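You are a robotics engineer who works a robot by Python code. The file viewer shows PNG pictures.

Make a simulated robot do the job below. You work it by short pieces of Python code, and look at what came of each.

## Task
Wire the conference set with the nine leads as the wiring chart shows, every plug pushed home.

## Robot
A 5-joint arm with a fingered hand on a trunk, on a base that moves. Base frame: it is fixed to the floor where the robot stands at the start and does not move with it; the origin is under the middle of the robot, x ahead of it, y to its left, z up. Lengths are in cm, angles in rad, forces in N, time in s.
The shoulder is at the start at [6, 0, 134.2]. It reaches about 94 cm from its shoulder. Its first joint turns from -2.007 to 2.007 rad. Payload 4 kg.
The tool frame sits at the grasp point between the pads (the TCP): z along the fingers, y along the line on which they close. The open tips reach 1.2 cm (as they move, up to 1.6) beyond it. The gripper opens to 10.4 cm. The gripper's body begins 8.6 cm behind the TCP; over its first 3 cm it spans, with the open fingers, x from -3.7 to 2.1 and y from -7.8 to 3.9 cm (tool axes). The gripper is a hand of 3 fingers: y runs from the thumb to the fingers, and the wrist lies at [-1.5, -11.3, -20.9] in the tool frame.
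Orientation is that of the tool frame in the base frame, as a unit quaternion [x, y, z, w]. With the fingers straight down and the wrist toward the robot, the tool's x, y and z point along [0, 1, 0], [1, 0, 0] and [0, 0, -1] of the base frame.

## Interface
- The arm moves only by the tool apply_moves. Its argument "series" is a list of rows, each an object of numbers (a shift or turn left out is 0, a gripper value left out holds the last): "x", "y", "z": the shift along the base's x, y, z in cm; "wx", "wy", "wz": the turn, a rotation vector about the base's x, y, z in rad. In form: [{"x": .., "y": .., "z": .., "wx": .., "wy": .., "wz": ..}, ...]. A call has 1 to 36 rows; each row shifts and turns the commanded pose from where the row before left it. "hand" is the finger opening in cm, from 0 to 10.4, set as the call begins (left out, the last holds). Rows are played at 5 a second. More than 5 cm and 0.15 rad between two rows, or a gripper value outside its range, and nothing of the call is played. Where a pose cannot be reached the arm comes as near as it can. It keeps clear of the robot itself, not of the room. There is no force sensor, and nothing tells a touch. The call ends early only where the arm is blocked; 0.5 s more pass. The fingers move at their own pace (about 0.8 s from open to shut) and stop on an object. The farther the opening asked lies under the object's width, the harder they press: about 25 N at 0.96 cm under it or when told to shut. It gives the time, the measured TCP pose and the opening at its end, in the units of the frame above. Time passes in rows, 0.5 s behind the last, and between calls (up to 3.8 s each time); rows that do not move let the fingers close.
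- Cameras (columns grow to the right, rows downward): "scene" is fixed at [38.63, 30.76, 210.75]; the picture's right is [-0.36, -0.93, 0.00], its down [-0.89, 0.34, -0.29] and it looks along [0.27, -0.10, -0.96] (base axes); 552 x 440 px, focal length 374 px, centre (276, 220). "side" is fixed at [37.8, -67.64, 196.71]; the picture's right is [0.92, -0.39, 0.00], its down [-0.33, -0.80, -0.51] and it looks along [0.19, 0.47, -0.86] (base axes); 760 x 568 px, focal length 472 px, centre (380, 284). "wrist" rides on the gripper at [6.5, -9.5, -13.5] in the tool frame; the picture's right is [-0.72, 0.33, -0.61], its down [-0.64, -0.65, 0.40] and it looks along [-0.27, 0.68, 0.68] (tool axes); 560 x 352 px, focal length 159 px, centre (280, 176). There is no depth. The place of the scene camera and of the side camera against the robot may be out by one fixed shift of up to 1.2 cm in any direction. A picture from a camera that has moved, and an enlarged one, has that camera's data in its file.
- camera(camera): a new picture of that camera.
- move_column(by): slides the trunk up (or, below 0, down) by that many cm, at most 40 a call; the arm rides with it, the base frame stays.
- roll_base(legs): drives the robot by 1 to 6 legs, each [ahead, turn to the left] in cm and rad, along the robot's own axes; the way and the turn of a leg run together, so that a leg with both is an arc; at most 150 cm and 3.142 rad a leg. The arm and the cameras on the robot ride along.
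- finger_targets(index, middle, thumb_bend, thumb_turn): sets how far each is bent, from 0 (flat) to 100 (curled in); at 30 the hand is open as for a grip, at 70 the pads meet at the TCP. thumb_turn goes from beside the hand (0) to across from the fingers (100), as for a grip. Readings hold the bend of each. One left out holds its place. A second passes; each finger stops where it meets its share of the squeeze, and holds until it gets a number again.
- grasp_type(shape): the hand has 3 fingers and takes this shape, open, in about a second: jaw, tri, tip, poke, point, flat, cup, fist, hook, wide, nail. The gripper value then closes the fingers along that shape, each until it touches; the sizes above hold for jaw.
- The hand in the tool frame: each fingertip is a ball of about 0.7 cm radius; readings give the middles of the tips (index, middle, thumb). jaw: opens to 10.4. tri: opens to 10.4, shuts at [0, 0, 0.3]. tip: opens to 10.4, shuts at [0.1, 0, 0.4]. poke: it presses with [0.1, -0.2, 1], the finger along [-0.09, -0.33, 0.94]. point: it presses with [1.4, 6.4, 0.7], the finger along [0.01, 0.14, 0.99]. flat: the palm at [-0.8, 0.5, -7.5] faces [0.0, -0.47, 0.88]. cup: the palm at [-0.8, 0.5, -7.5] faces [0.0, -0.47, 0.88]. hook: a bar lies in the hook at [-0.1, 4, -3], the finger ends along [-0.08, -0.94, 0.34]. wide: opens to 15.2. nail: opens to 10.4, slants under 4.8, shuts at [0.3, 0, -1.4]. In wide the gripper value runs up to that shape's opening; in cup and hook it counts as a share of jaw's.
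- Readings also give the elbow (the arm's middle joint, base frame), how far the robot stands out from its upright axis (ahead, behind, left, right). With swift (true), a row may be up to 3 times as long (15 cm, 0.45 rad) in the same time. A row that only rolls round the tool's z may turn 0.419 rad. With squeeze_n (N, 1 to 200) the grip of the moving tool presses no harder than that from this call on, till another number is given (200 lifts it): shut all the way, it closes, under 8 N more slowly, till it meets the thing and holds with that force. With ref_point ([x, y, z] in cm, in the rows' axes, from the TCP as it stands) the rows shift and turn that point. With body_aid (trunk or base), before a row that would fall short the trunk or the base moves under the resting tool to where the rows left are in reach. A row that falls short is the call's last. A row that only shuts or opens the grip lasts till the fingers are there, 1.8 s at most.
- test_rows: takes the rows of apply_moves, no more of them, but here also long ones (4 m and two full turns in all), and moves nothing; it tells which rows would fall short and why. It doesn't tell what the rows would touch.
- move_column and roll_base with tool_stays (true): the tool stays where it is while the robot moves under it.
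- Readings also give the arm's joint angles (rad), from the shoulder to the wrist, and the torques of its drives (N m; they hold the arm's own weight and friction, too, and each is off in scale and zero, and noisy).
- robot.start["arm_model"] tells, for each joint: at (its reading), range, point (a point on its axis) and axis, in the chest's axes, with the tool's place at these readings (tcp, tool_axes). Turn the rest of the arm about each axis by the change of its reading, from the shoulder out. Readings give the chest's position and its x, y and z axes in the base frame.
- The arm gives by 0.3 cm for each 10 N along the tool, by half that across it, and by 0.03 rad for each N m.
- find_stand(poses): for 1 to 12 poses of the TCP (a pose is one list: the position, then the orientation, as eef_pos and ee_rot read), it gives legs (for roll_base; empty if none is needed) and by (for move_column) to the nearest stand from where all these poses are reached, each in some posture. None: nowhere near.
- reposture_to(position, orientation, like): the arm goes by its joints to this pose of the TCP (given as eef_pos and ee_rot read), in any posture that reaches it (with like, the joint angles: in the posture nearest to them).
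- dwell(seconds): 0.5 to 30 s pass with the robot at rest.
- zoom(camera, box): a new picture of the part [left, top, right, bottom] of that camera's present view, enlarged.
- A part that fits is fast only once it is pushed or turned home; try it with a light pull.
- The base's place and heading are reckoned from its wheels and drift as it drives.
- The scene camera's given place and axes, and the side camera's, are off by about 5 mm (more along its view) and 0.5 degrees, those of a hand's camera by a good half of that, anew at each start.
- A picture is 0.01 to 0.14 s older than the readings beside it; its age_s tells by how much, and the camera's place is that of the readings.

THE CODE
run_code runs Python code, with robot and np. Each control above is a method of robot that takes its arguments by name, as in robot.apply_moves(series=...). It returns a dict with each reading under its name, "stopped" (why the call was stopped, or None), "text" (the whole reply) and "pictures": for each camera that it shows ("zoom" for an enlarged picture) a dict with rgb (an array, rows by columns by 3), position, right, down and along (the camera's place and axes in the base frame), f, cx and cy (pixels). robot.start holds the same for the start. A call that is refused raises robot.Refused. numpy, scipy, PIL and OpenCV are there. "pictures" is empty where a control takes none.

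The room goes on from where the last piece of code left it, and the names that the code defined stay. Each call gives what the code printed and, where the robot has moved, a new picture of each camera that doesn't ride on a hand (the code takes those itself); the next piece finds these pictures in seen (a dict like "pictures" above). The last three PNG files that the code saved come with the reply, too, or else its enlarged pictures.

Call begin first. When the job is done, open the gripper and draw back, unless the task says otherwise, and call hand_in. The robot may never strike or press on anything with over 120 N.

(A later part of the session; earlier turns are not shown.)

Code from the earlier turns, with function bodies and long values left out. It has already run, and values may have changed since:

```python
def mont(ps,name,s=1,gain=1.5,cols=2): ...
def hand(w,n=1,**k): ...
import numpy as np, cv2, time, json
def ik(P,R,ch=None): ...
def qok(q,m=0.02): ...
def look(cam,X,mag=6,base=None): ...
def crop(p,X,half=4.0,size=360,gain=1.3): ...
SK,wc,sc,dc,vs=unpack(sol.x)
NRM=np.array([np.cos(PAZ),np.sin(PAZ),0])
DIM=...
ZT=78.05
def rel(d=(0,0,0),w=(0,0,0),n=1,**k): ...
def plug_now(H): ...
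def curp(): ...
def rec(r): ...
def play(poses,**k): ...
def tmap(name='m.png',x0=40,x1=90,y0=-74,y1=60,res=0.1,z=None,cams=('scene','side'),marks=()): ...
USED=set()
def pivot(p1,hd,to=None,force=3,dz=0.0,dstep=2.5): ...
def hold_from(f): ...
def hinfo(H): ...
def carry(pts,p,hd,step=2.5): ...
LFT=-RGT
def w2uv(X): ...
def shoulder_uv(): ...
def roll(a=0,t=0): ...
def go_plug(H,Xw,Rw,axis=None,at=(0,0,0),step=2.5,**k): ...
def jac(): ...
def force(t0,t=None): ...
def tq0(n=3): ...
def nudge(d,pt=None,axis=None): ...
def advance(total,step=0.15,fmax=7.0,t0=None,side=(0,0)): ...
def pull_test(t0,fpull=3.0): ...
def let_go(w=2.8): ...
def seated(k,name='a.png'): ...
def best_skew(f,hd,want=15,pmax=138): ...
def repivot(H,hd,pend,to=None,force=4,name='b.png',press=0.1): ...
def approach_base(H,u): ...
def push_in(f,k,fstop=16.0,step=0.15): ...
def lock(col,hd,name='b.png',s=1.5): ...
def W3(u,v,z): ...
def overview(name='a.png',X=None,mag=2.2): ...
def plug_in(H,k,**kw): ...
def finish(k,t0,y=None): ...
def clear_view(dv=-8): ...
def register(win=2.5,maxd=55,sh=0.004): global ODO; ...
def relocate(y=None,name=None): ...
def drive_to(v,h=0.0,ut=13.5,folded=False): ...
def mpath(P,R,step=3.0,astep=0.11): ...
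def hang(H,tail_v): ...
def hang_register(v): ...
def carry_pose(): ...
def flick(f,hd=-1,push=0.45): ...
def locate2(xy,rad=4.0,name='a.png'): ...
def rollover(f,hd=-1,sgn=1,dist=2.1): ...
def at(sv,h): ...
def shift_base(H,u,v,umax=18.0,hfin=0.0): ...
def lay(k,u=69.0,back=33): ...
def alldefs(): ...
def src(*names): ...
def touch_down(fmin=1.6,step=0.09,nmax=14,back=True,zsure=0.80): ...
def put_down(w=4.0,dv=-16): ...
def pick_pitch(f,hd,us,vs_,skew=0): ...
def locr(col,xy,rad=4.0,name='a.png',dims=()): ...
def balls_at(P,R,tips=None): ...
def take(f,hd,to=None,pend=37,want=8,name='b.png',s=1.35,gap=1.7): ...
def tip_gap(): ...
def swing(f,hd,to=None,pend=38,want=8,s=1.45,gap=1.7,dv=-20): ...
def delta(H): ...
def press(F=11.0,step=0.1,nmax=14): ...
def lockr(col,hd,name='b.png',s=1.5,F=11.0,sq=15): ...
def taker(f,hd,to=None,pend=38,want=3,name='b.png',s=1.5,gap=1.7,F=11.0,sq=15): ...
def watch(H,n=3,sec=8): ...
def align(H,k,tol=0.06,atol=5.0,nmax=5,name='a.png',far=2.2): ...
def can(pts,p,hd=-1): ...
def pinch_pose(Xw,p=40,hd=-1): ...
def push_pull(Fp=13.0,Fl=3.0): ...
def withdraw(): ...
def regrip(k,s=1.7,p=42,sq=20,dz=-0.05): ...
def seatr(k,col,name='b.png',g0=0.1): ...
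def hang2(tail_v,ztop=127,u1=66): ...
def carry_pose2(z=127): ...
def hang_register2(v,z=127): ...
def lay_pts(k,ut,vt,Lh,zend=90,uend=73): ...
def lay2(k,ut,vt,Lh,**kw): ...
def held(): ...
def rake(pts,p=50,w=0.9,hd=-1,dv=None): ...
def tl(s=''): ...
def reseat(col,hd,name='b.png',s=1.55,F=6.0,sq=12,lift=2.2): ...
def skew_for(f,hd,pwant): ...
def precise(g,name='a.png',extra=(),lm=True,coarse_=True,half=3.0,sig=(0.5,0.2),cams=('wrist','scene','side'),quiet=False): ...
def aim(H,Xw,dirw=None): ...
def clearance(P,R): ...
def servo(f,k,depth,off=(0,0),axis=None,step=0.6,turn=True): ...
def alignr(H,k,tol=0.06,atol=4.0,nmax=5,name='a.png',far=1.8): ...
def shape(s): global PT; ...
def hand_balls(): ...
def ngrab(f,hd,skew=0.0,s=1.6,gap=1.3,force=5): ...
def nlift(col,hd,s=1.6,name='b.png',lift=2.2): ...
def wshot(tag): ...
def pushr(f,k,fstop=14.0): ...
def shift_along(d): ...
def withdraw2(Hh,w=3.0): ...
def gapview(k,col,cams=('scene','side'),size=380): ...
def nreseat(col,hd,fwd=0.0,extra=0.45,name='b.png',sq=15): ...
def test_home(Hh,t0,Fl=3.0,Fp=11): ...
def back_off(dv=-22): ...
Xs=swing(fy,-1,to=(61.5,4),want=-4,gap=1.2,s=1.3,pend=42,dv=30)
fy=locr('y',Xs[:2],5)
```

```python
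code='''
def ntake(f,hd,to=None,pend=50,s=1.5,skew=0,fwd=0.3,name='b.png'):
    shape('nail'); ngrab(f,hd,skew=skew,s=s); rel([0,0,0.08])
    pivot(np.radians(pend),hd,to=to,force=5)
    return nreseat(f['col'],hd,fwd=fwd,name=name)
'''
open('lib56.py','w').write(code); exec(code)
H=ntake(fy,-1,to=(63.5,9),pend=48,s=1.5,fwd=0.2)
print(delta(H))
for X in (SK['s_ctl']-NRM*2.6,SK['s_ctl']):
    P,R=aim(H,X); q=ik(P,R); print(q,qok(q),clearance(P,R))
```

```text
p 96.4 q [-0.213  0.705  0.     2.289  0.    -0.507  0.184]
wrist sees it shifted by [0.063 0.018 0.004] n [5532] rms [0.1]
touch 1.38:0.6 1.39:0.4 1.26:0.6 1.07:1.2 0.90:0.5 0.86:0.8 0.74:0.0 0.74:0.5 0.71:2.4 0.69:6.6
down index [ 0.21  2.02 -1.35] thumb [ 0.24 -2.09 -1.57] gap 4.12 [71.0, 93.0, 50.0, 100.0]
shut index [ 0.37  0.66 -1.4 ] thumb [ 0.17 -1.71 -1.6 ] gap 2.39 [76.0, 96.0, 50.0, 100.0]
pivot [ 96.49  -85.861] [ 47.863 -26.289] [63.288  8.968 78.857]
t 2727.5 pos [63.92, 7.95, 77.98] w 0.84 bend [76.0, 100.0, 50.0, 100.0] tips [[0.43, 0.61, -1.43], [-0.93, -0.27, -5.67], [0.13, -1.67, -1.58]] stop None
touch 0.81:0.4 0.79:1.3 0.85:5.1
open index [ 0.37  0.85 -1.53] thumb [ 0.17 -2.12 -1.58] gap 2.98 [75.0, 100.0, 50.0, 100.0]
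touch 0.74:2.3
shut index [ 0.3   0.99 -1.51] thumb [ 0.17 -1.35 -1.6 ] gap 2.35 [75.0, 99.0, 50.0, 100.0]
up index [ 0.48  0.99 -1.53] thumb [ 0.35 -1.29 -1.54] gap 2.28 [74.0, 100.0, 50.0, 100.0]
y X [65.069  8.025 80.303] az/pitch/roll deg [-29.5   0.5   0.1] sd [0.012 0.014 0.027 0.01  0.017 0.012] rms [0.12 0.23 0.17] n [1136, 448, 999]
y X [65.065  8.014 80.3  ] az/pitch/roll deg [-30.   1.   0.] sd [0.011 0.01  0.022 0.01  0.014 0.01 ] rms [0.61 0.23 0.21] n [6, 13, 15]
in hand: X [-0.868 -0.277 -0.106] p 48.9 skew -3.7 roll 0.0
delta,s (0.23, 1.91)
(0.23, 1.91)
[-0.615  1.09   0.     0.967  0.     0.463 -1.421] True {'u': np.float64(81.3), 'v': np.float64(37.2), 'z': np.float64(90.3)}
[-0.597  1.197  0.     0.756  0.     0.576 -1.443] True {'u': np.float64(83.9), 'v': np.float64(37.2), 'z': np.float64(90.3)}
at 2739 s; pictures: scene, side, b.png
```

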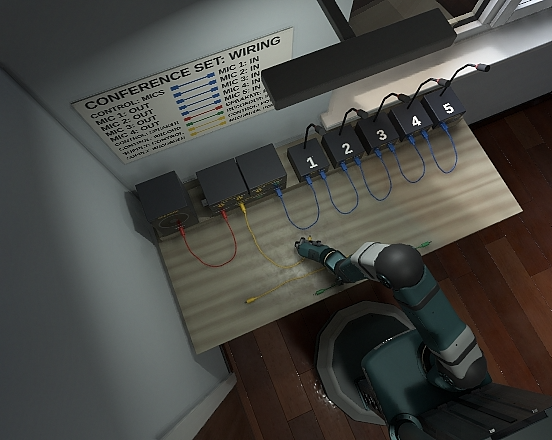

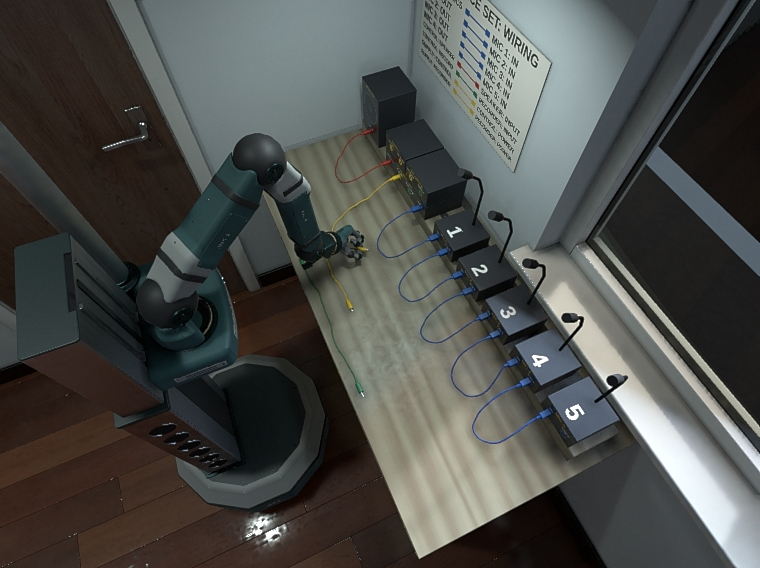

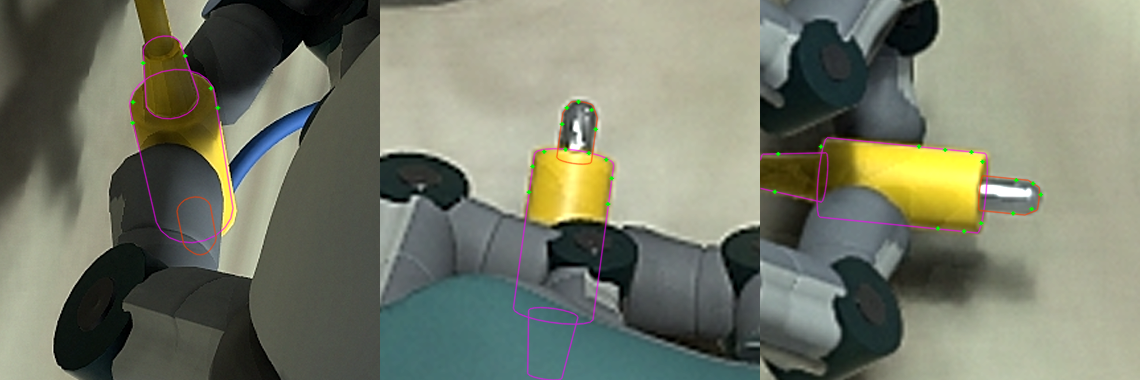

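```python
hand(0,squeeze_n=18)
g=plug_now(H); go_plug(H,W3(66,14,88),g['R'],axis='roll',step=1.5)
play(mpath(*aim(H,W3(66,28,93)),astep=0.08)); held()
roll(10.5); held()
play(mpath(*aim(H,W3(77,30.6,92)),astep=0.08))
register(win=2)
f=precise(plug_now(H),name='c.png'); H=hold_from(f); hinfo(H); print(delta(H))
overview('b.png',X=W3(74,26,86),mag=3)
hand(0,squeeze_n=22); rel(n=1)
k='s_ctl'; f,good=alignr(H,k,tol=0.05); print(good, clearance(*curp()))
```

```text
register 5/5 shift [ 0.04 -0.02 -0.09] rot [ 0.001  0.001 -0.001]
lm ['s_rec', 's_rec*', 'c_pow*', 'c_rec', 'c_rec*'] [0.3 0.1 0.2 0.2 0.2] [-0.009  0.004 -0.104  0.001  0.    -0.   ]
y X [76.173 33.232 92.088] az/pitch/roll deg [  5.6   4.1 -17.3] sd [0.011 0.012 0.021 0.01  0.013 0.013] rms [0.4  0.2  0.23] n [3, 14, 12]
in hand: X [-1.107 -0.219 -0.061] p 53.8 skew -1.2 roll 0.2
(0.26, 1.84)
s_ctl: tip depth -1.74 left 0.551 up -0.505 | yaw 3.7 pitch -2.4 roll -19.2 | body gap 2.64
s_ctl: tip depth -0.76 left -0.411 up 0.240 | yaw -1.4 pitch 0.6 roll -14.7 | body gap 1.66
s_ctl: tip depth -0.34 left 0.010 up -0.005 | yaw -1.7 pitch 0.1 roll -14.7 | body gap 1.24
rms [0.51 0.39 0.24] n [2, 9, 11] sd [0.015 0.018 0.027 0.01  0.014 0.018]
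in hand: X [-1.002 -0.173 -0.011] p 52.6 skew 1.4 roll -0.1
delta (0.33, 1.87)
 index [ 0.42  0.84 -1.36] thumb [ 0.14 -1.32 -1.45] gap 2.18 [75.0, 100.0, 50.0, 100.0]
True {'u': np.float64(82.6), 'v': np.float64(36.9), 'z': np.float64(90.8)}
at 2751 s; pictures: scene, side, c.png, b.png, a.png
```

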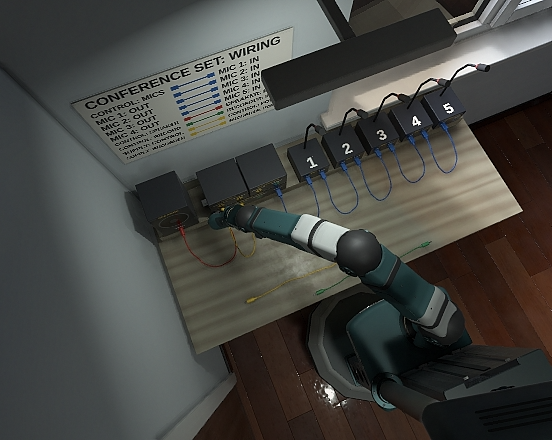

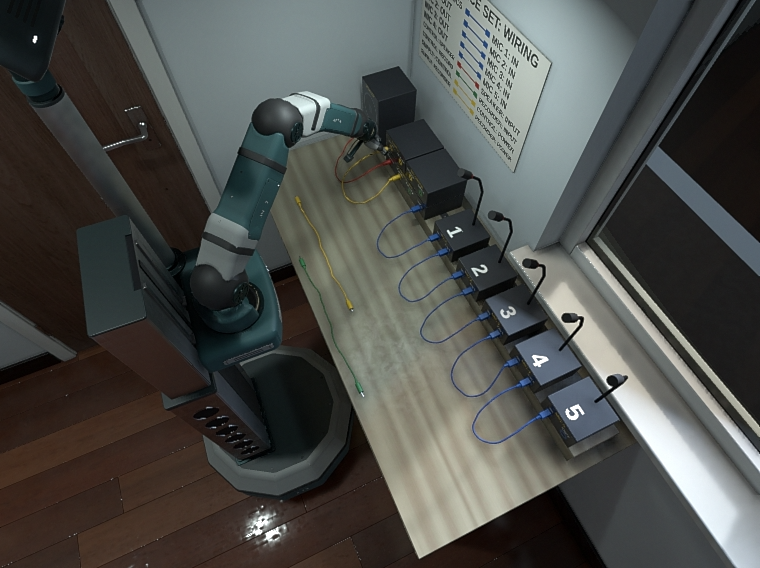

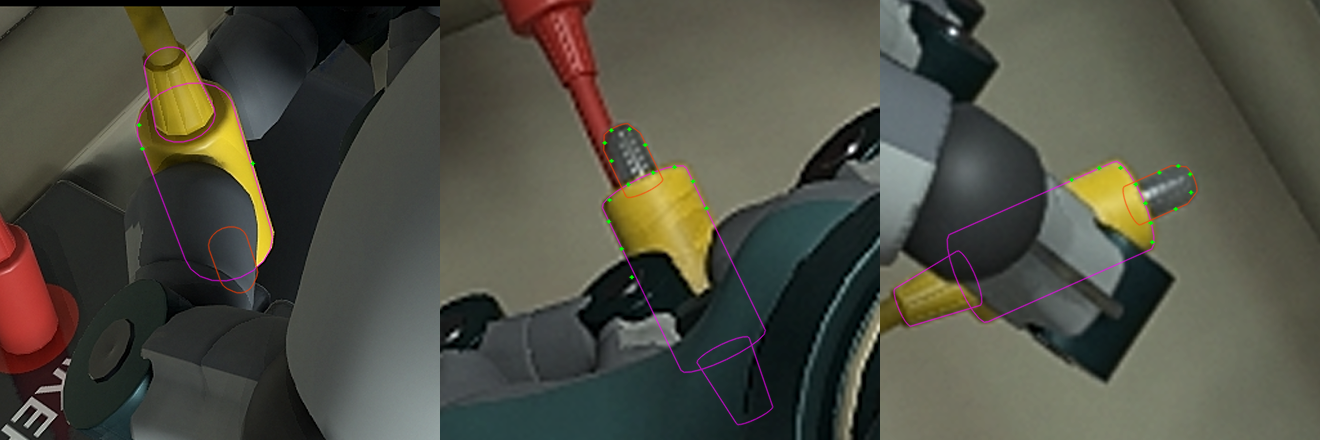

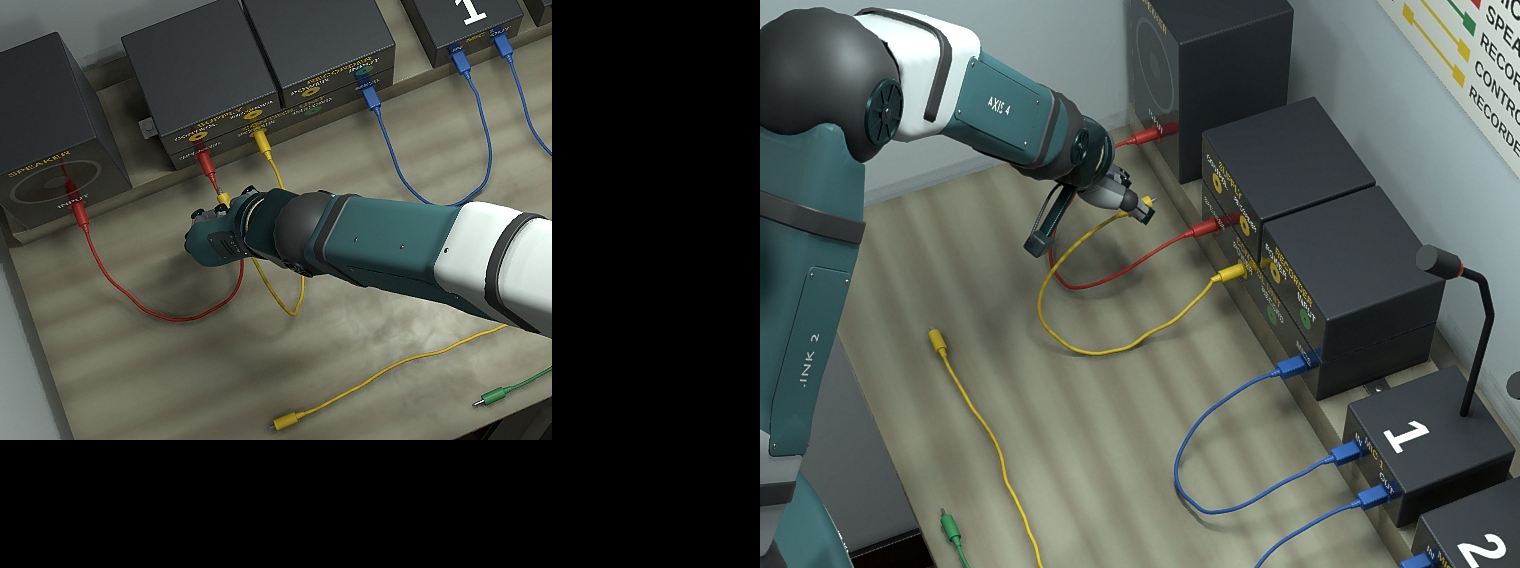

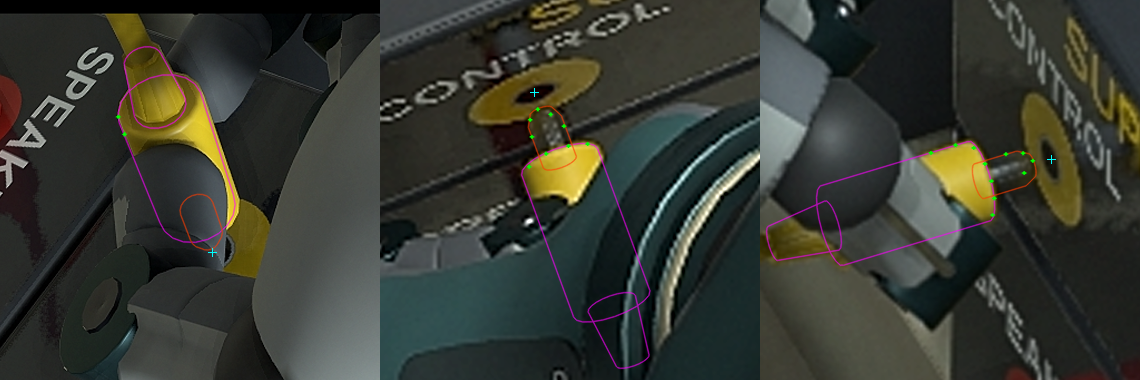

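```python
ok,t0=pushr(f,k)
Xp=SK[k]-NRM*1; mont([crop(look(c,Xp,6),Xp,3.5,450,1.8) for c in ('wrist','scene','side')],'b.png',1,1,3)
```

```text
s_ctl: tip depth -0.34 left 0.010 up -0.005 | yaw -1.7 pitch 0.1 roll -14.7 | body gap 1.24
gap 1.24: 0.15>0.17 F(0 0 -1) | 0.30>0.36 F(-0 0 -0) | 0.45>0.45 F(1 1 -1) | 0.60>0.51 F(1 -1 -0) | 0.75>0.66 F(2 -2 1) | 0.90>0.78 F(7 -4 3) | 1.05>1.03 F(7 -6 3) | 1.20>1.16 F(12 -4 2) | 1.35>1.31 F(12 -5 2) | 1.50>1.61 F(11 -3 1) | 1.65>1.60 F(11 -1 -1) | 1.80>1.62 F(14 3 -3) HOME
 index [ 0.33  0.9  -1.34] thumb [ 0.5  -1.27 -1.47] gap 2.18 [75.0, 100.0, 50.0, 100.0]
at 2758 s; pictures: scene, side, b.png
```

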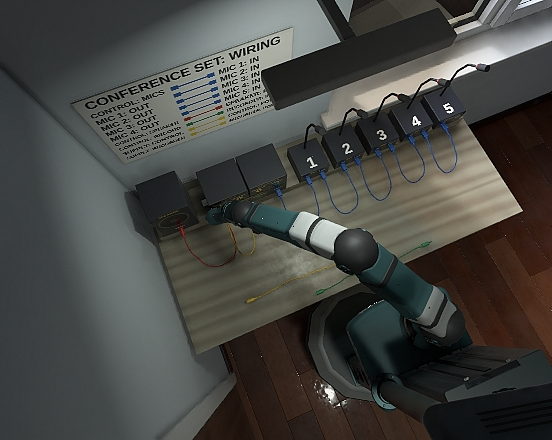

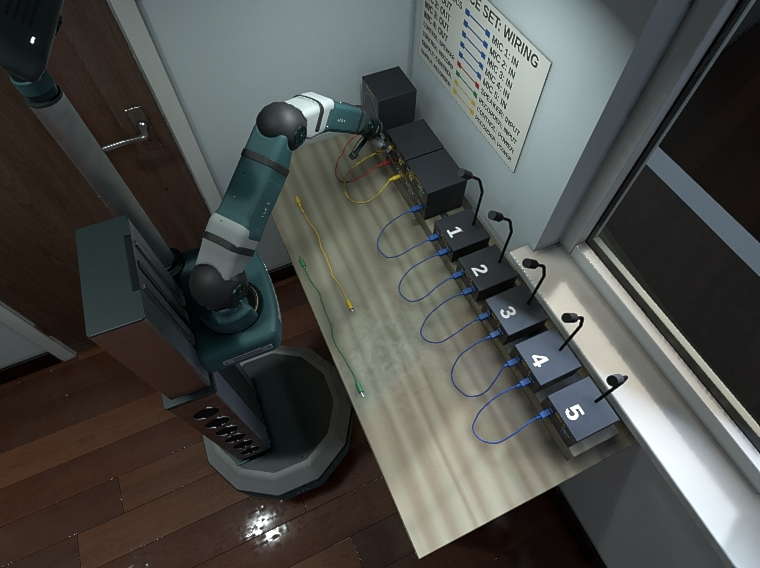

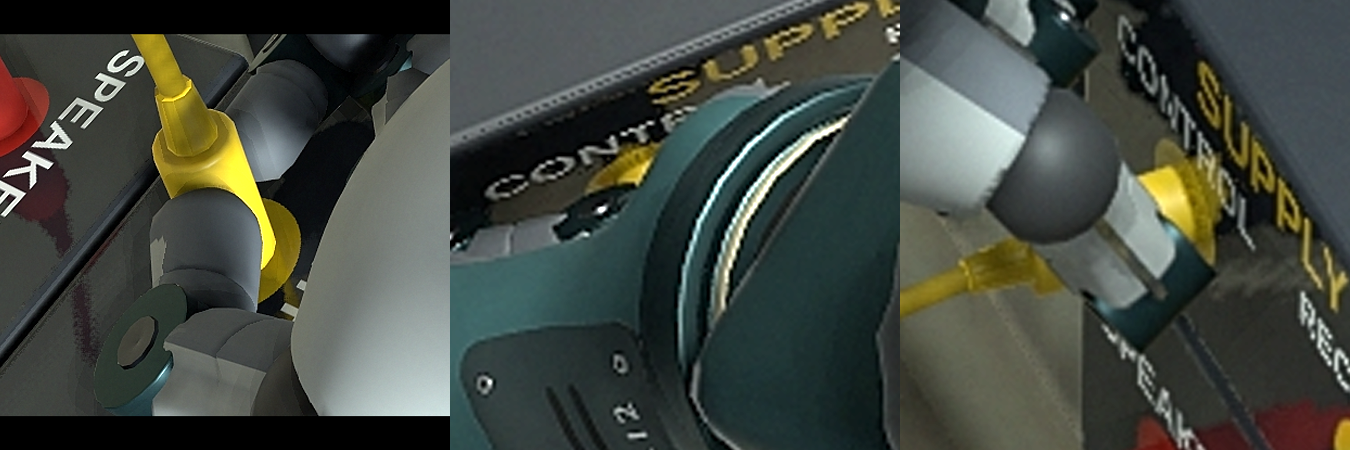

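```python
Hh=hold_from(f)
test_home(Hh,t0,Fp=13); withdraw2(Hh); USED.add(k); back_off(-25)
ims=gapview('s_ctl','y')+gapview('c_pow','y'); mont(ims,'b.png',1,1,4)
tmap('m.png',x0=42,x1=92,y0=-35,y1=58,res=0.08,cams=('scene',))
```

```text
pull 0.00 F14 0.03 F5 -0.03 F1 -0.29 F-5 | press -0.30 F-6 -0.36 F-3 -0.34 F2 -0.22 F7 0.03 F9 0.06 F11 0.13 F16 F16
 index [ 0.35  0.89 -1.36] thumb [ 0.56 -1.37 -1.48] gap 2.27 [75.0, 100.0, 50.0, 100.0]
s_ctl gap [(0.04, 0.54), (0.03, 0.81)]
c_pow gap [(0.09, 0.64), (0.09, 0.54)]
at 2777 s; pictures: scene, side, b.png, m.png
```

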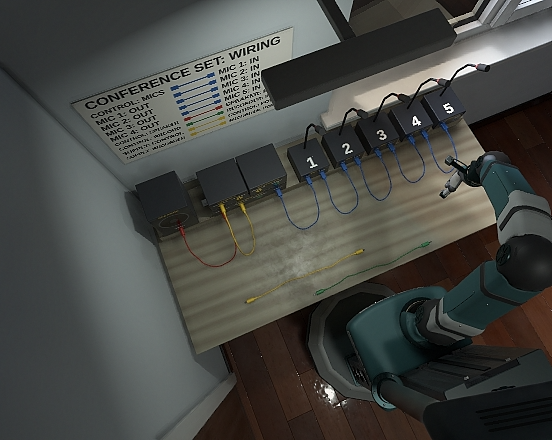

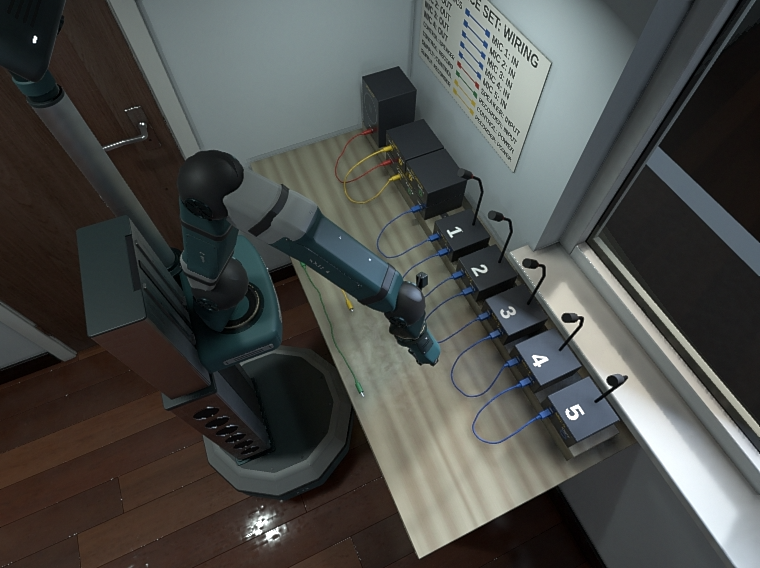

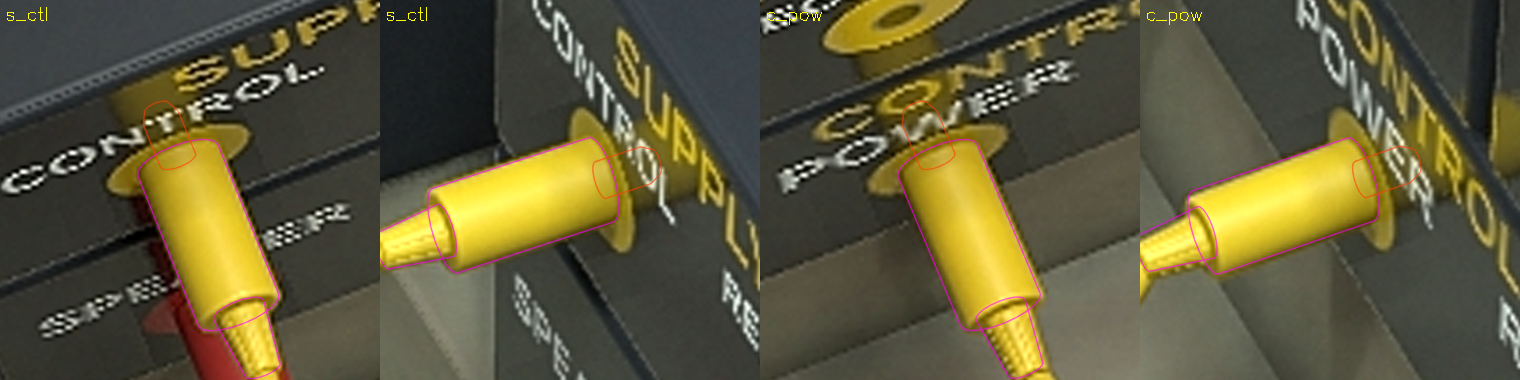

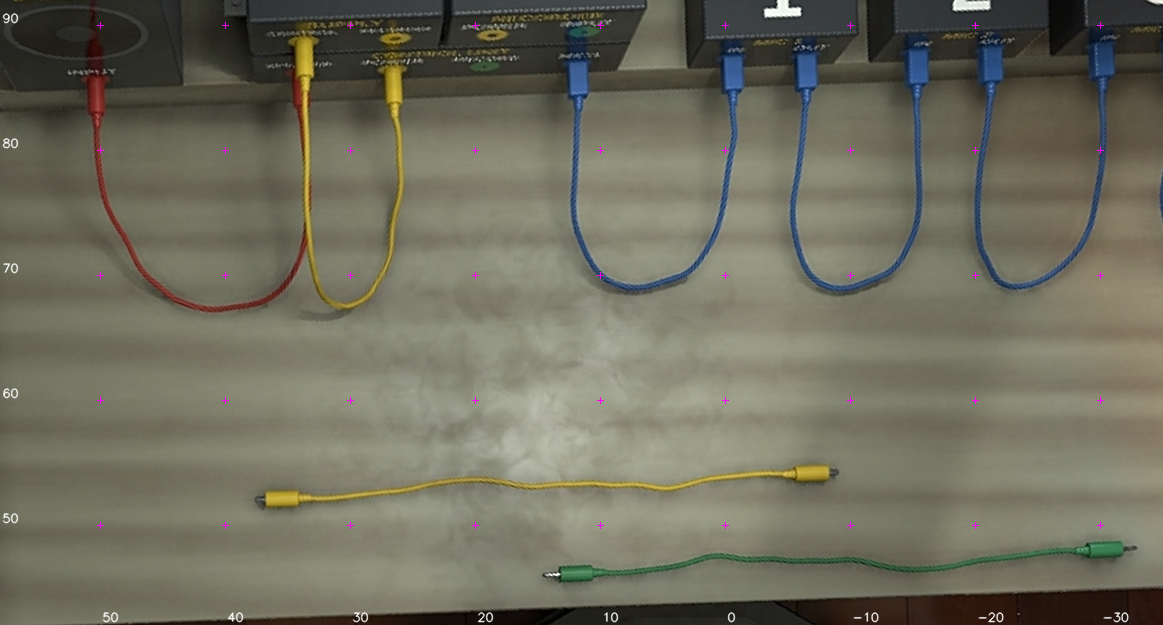

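```python
drive_to(-20,ut=4)
relocate(-5); clear_view(-25)
fg=locr('g',(46.1,12),3,dims=('L','W','nl','nw')); print(pick_pitch(fg,1,*shoulder_uv()),skew_for(fg,1,50))
```

```text
base (array([  5.729, -20.008]), np.float64(-0.009307298805228292))
1 0.98 [-0.2 -0.4]; 2 0.98 [-0.3 -0.5]; 3 0.94 [-0.3 -0.6]; 4 0.99 [-0.3 -0.7]; coarse -0.002
register 12/12 shift [-0.18  0.17  0.07] rot [-0. -0.  0.]
(array([  5.281, -20.199]), np.float64(-0.011527524711760773)) [ 11.281 -20.268]
found [46.15 12.25 90.    0.9 ]
g X [46.102 13.253 78.651] az/pitch/roll deg [92.  -1.4 -0.3] sd [0.01  0.013 0.022 0.01  0.014 0.004] rms [0.2  0.12] n [1125, 1231]
g X [46.09  13.284 78.652] az/pitch/roll deg [92.7 -0.4 -0.4] sd [0.008 0.021 0.031 0.01  0.02  0.003] rms [0.36 0.25] n [25, 23]
{'L': np.float64(2.522), 'W': np.float64(1.263), 'nl': np.float64(1.43), 'nw': np.float64(0.351)}
(np.float64(49.768150208639724), np.float64(50.39217874612771)) (np.float64(-4.0), np.float64(50.445128751728035))
at 2799 s; pictures: scene, side, a.png
```

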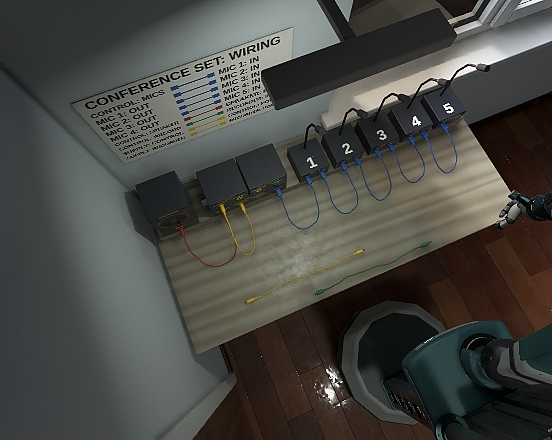

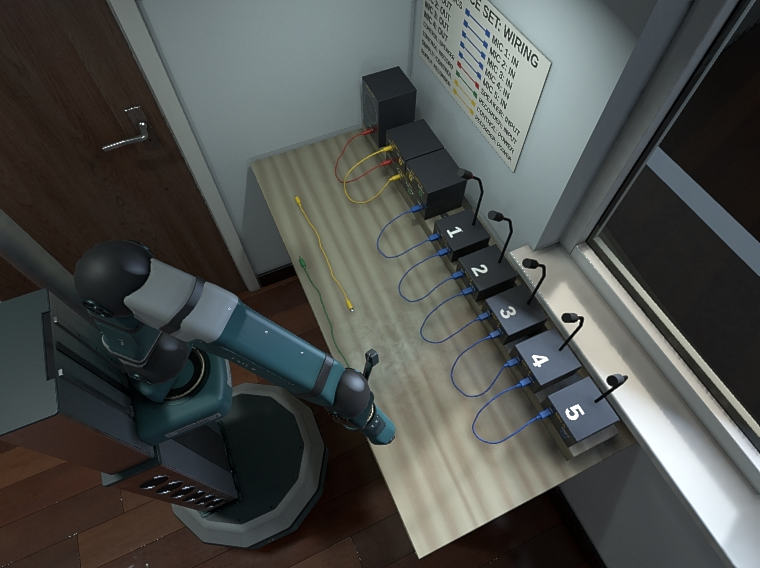

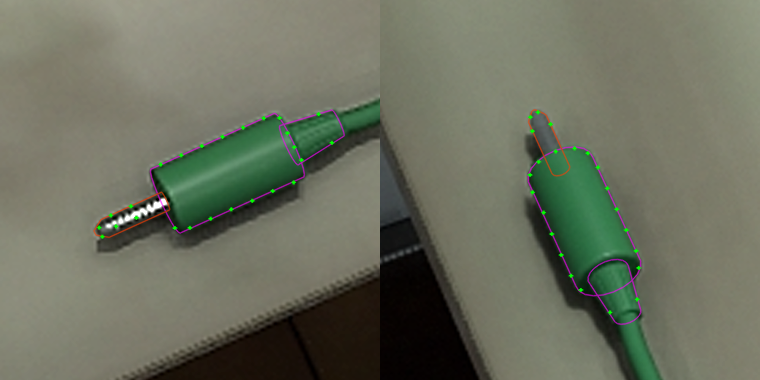

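```python
DIM['g'].update(L=2.52,W=1.26,H=1.26,nl=1.41,nw=0.35,cl=0.12,cw=0.06)
fg['d']=DIM['g']; fg['X'][2]=ZT+0.63
shape('nail'); ngrab(fg,1,skew=-3,s=1.65,gap=1.1)
hand(0,squeeze_n=15); rel(n=1)
H=nlift('g',1)
```

```text
p 52.3 q [-0.653  0.849  0.     2.362  0.    -0.957  0.909]
wrist sees it shifted by [-0.339 -0.306 -0.022] n [1187] rms [0.16]
touch 1.22:0.2 1.23:-1.0 1.06:0.7 1.02:-0.2 0.90:1.0 0.70:1.2 0.65:3.5
down index [ 0.27  1.9  -1.4 ] thumb [ 0.21 -1.97 -1.52] gap 3.87 [71.0, 93.0, 50.0, 100.0]
shut index [ 0.37  1.16 -1.39] thumb [ 0.3  -1.46 -1.52] gap 2.62 [74.0, 97.0, 50.0, 100.0]
up index [ 0.29  1.05 -1.38] thumb [ 0.34 -1.3  -1.54] gap 2.36 [75.0, 100.0, 50.0, 100.0]
g X [45.627 13.185 81.3  ] az/pitch/roll deg [96.  10.8 -0.6] sd [0.011 0.013 0.033 0.01  0.01  0.005] rms [0.06 0.15 0.22] n [3954, 785, 341]
g X [45.631 13.219 81.229] az/pitch/roll deg [95.9 10.6 -0.6] sd [0.008 0.012 0.028 0.01  0.011 0.005] rms [0.33 0.4  0.37] n [16, 20, 11]
in hand: X [ 1.653 -0.243 -0.625] p 62.6 skew -6.4 roll 0.5
delta,s (0.13, 1.58)
at 2817 s; pictures: scene, side, b.png
```

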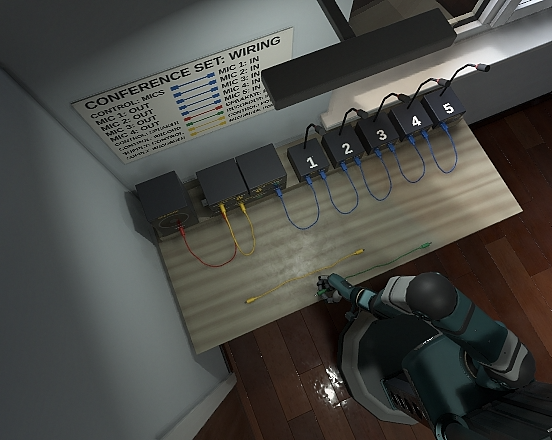

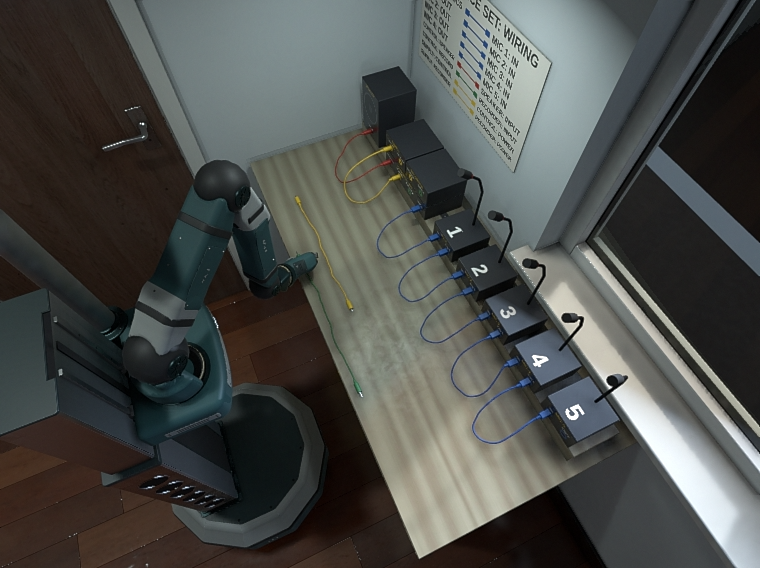

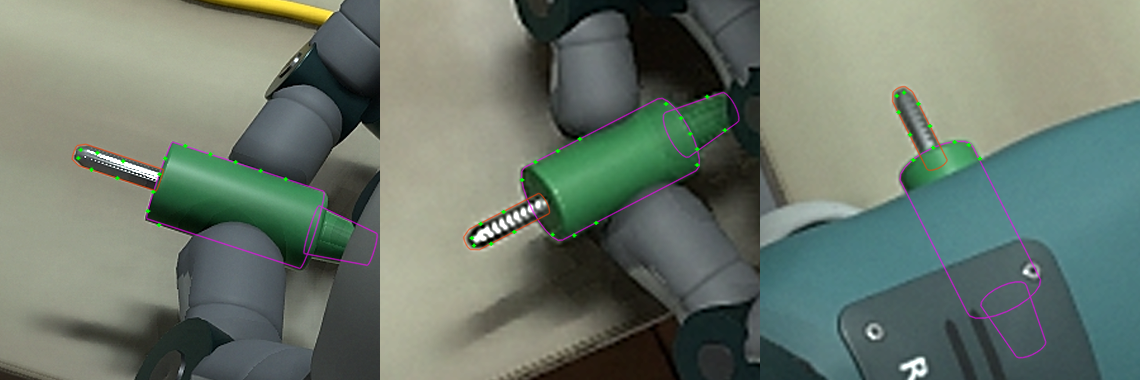

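```python
hand(0,squeeze_n=18)
pts=[W3(52,8,86),W3(59,-6,103),W3(62,-18,116),W3(62,-19,124)]
print(can(pts,42,1)); assert all(can(pts,42,1))
carry(pts,np.radians(42),1,step=1.8); rec(robot.dwell(seconds=4)); held(); tl()
overview('b.png',X=W3(62,-19,98),mag=2)
arc=[W3(62,-19,120.5),W3(62.2,-16,119.5),W3(62.7,-10,118),W3(63.3,-3,114.5),W3(64,4,109),W3(64.5,10,101),W3(65,14,92),W3(65,15.5,84)]
print(can(arc,42,1))
```

```text
[True, True, True, True]
 index [ 0.29  1.05 -1.38] thumb [ 0.14 -1.25 -1.57] gap 2.31 [75.0, 100.0, 50.0, 100.0]
[True, True, True, True, True, True, True, True]
at 2829 s; pictures: scene, side, b.png
```

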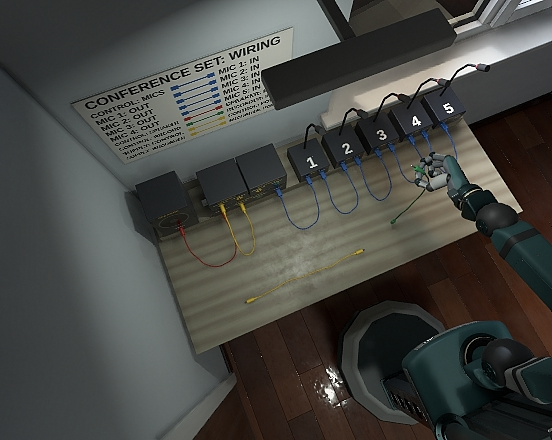

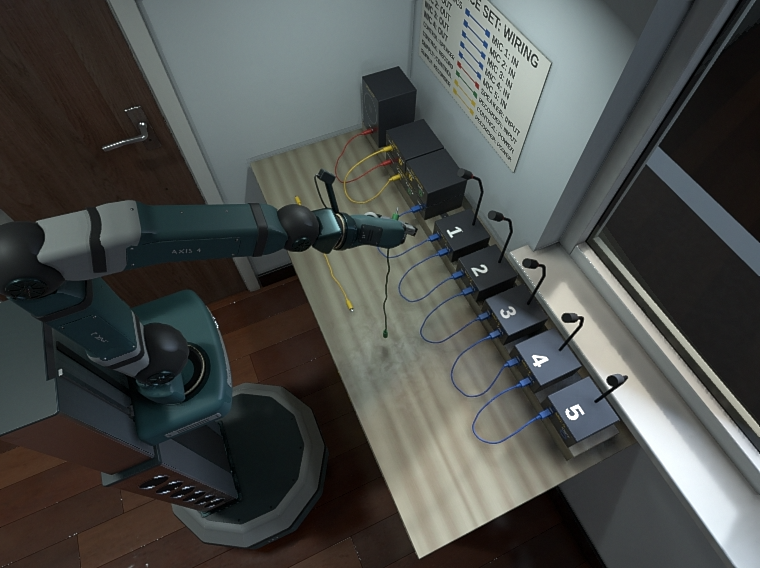

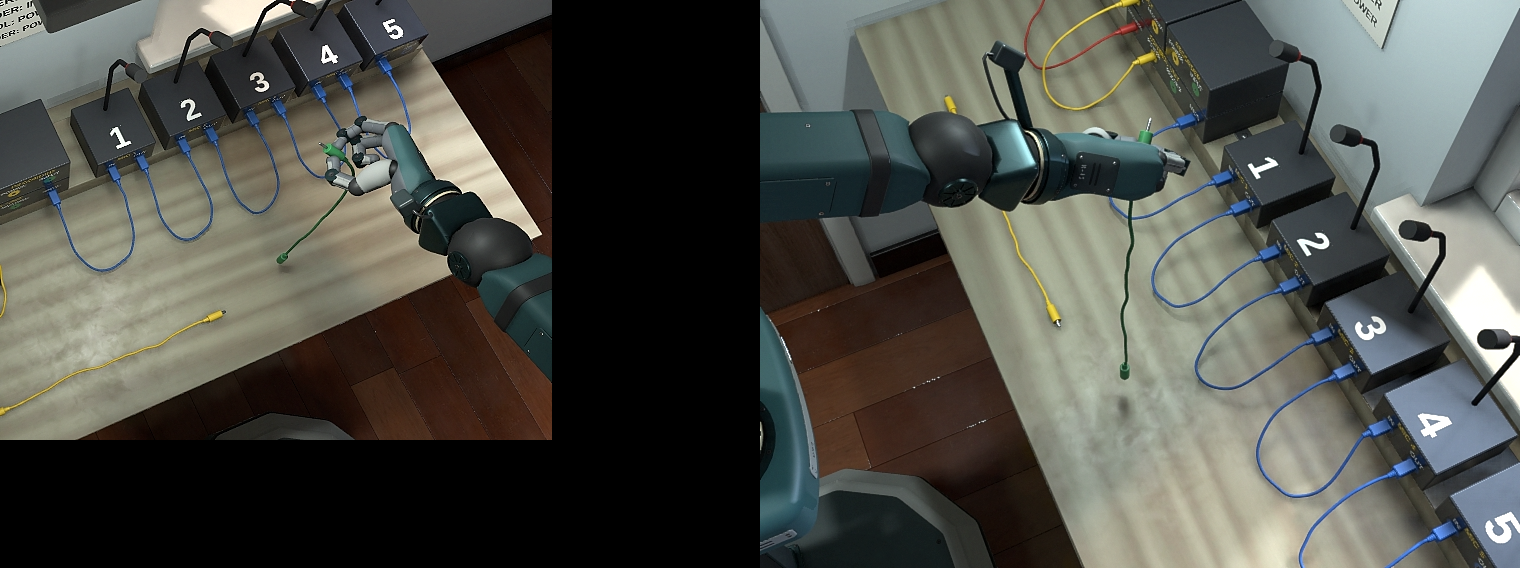

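```python
arc=[p_+NRM*1.2 for p_ in arc[:5]]+[W3(65.3,10,101),W3(65,14,92),W3(64.5,15.5,84)]
carry(arc[:1],np.radians(42),1,step=1.0); carry(arc[1:],np.radians(43),1,step=1.2); held()
carry([W3(64,15.5,80.5)],np.radians(43),1,step=0.8)
H=nreseat('g',1,fwd=0.0)
overview('a.png',X=W3(62,0,80),mag=2.2)
for X in (SK['c_rec']-NRM*3,SK['c_rec']):
    P,R=aim(H,X); print(clearance(P,R))
```

```text
touch 0.93:0.2 0.95:-0.2 0.74:0.3 0.74:1.1 0.73:0.6 0.67:3.1
open index [ 0.33  1.36 -1.42] thumb [ 0.27 -1.64 -1.46] gap 3.00 [73.0, 99.0, 50.0, 100.0]
touch 0.76:2.5
shut index [ 0.32  1.1  -1.47] thumb [ 0.31 -1.29 -1.6 ] gap 2.39 [74.0, 98.0, 50.0, 100.0]
up index [ 0.27  1.04 -1.34] thumb [ 0.32 -1.3  -1.53] gap 2.35 [74.0, 100.0, 50.0, 100.0]
g X [63.333 19.484 81.338] az/pitch/roll deg [87.1 11.9 -0.6] sd [0.012 0.014 0.031 0.01  0.012 0.006] rms [0.07 0.16 0.14] n [4194, 774, 610]
g X [63.342 19.526 81.259] az/pitch/roll deg [87.4 11.8 -0.8] sd [0.009 0.014 0.026 0.01  0.01  0.006] rms [0.35 0.36 0.37] n [16, 19, 16]
in hand: X [ 1.754 -0.309 -0.213] p 55.1 skew -8.2 roll 0.8
delta,s (0.17, 1.9)
{'u': np.float64(81.3), 'v': np.float64(19.1), 'z': np.float64(82.1)}
{'u': np.float64(84.3), 'v': np.float64(19.1), 'z': np.float64(82.1)}
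at 2856 s; pictures: scene, side, b.png, a.png
```

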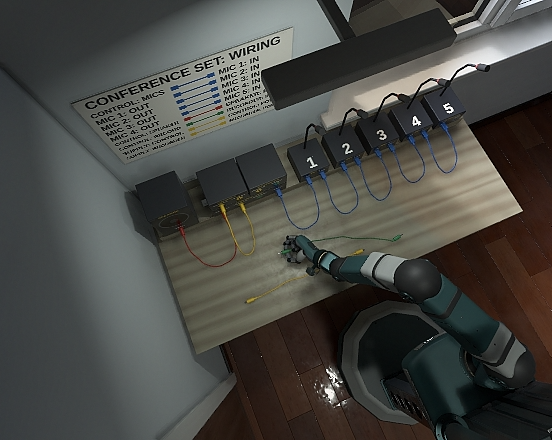

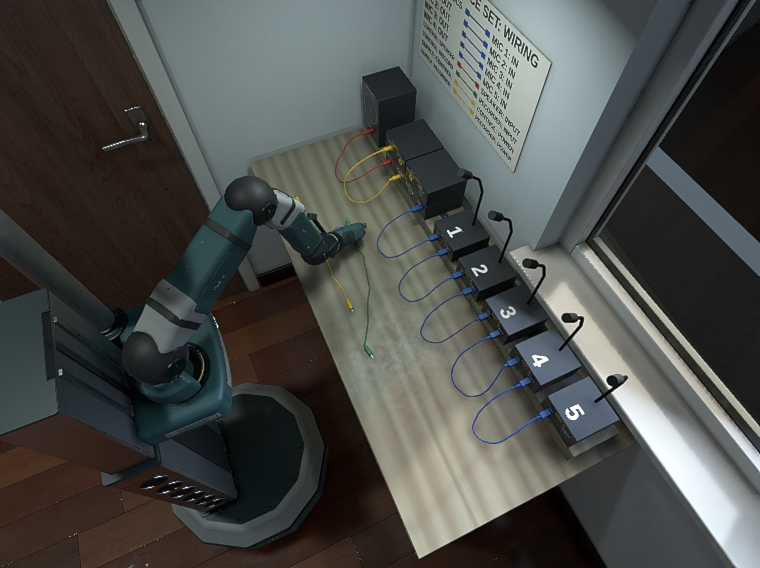

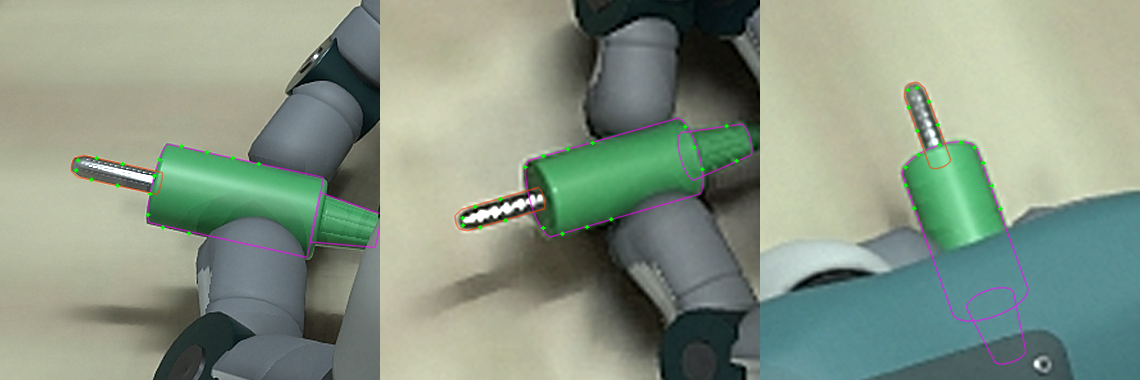

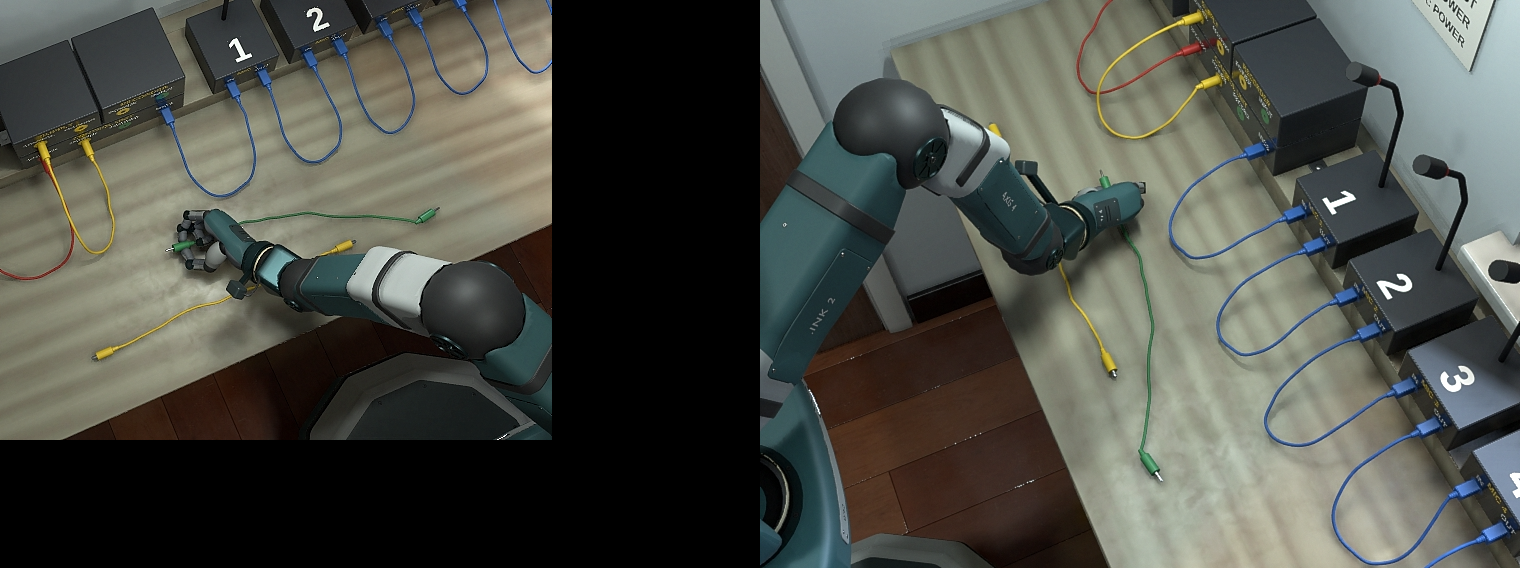

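```python
hand(0,squeeze_n=18)
g=plug_now(H); go_plug(H,W3(62,16,89),g['R'],axis='roll',step=1.5)
roll(11); held()
play(mpath(*aim(H,W3(75,18,89)),astep=0.08)); held()
register(win=2)
f=precise(plug_now(H),name='c.png'); H=hold_from(f); hinfo(H); print(delta(H))
P,R=aim(H,SK['c_rec']); B=balls_at(P,R); print(clearance(P,R),'camera',w2uv(B[-1][0]),B[-1][0][2],'rightmost low',min(c@LFT-r for c,r in B if c[2]-r<87))
hand(0,squeeze_n=22); rel(n=1)
k='c_rec'; f,good=alignr(H,k,tol=0.04,nmax=6); print(good, clearance(*curp()))
overview('b.png',X=W3(74,12,86),mag=3)
```

```text
register 12/12 shift [ 0.09  0.07 -0.08] rot [ 0.002 -0.001  0.001]
lm ['r_in', 'r_in*', 'r_pow', 'r_pow*', 's_rec', 's_rec*', 'c_mic*'] [0.2 0.1 0.1 0.2 0.1 0.3 0.2] [ 0.006 -0.004 -0.09   0.002 -0.001  0.   ]
g X [74.404 20.537 89.157] az/pitch/roll deg [ 3.  -2.8 63.5] sd [0.012 0.013 0.022 0.01  0.009 0.008] rms [0.27 0.62 0.33] n [18, 9, 15]
in hand: X [ 1.806 -0.444 -0.413] p 53.0 skew -6.1 roll 0.5
(-0.08, 1.88)
{'u': np.float64(84.0), 'v': np.float64(19.0), 'z': np.float64(81.4)} camera [81.479  9.608] 100.63042366792416 rightmost low 9.059487972142545
c_rec: tip depth -1.84 left 0.208 up -0.153 | yaw 0.4 pitch 0.5 roll 63.5 | body gap 3.25
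c_rec: tip depth -0.55 left 0.014 up 0.104 | yaw -0.4 pitch 0.6 roll 62.8 | body gap 1.96
c_rec: tip depth -0.33 left -0.174 up -0.083 | yaw -2.5 pitch -0.6 roll 62.6 | body gap 1.74
c_rec: tip depth -0.29 left -0.095 up -0.010 | yaw -0.7 pitch 0.1 roll 61.1 | body gap 1.70
c_rec: tip depth -0.28 left -0.091 up -0.026 | yaw -0.3 pitch -0.4 roll 61.1 | body gap 1.69
c_rec: tip depth -0.33 left 0.057 up 0.076 | yaw -1.2 pitch 1.2 roll 61.1 | body gap 1.74
rms [0.4  0.32 0.49] n [18, 11, 15] sd [0.014 0.012 0.022 0.01  0.012 0.009]
in hand: X [ 1.87  -0.372 -0.429] p 56.2 skew -5.7 roll -0.1
delta (-0.04, 1.93)
 index [ 0.23  1.05 -1.4 ] thumb [ 0.3  -1.22 -1.52] gap 2.27 [75.0, 100.0, 50.0, 100.0]
True {'u': np.float64(82.1), 'v': np.float64(19.3), 'z': np.float64(81.6)}
at 2872 s; pictures: scene, side, c.png, a.png, b.png
```

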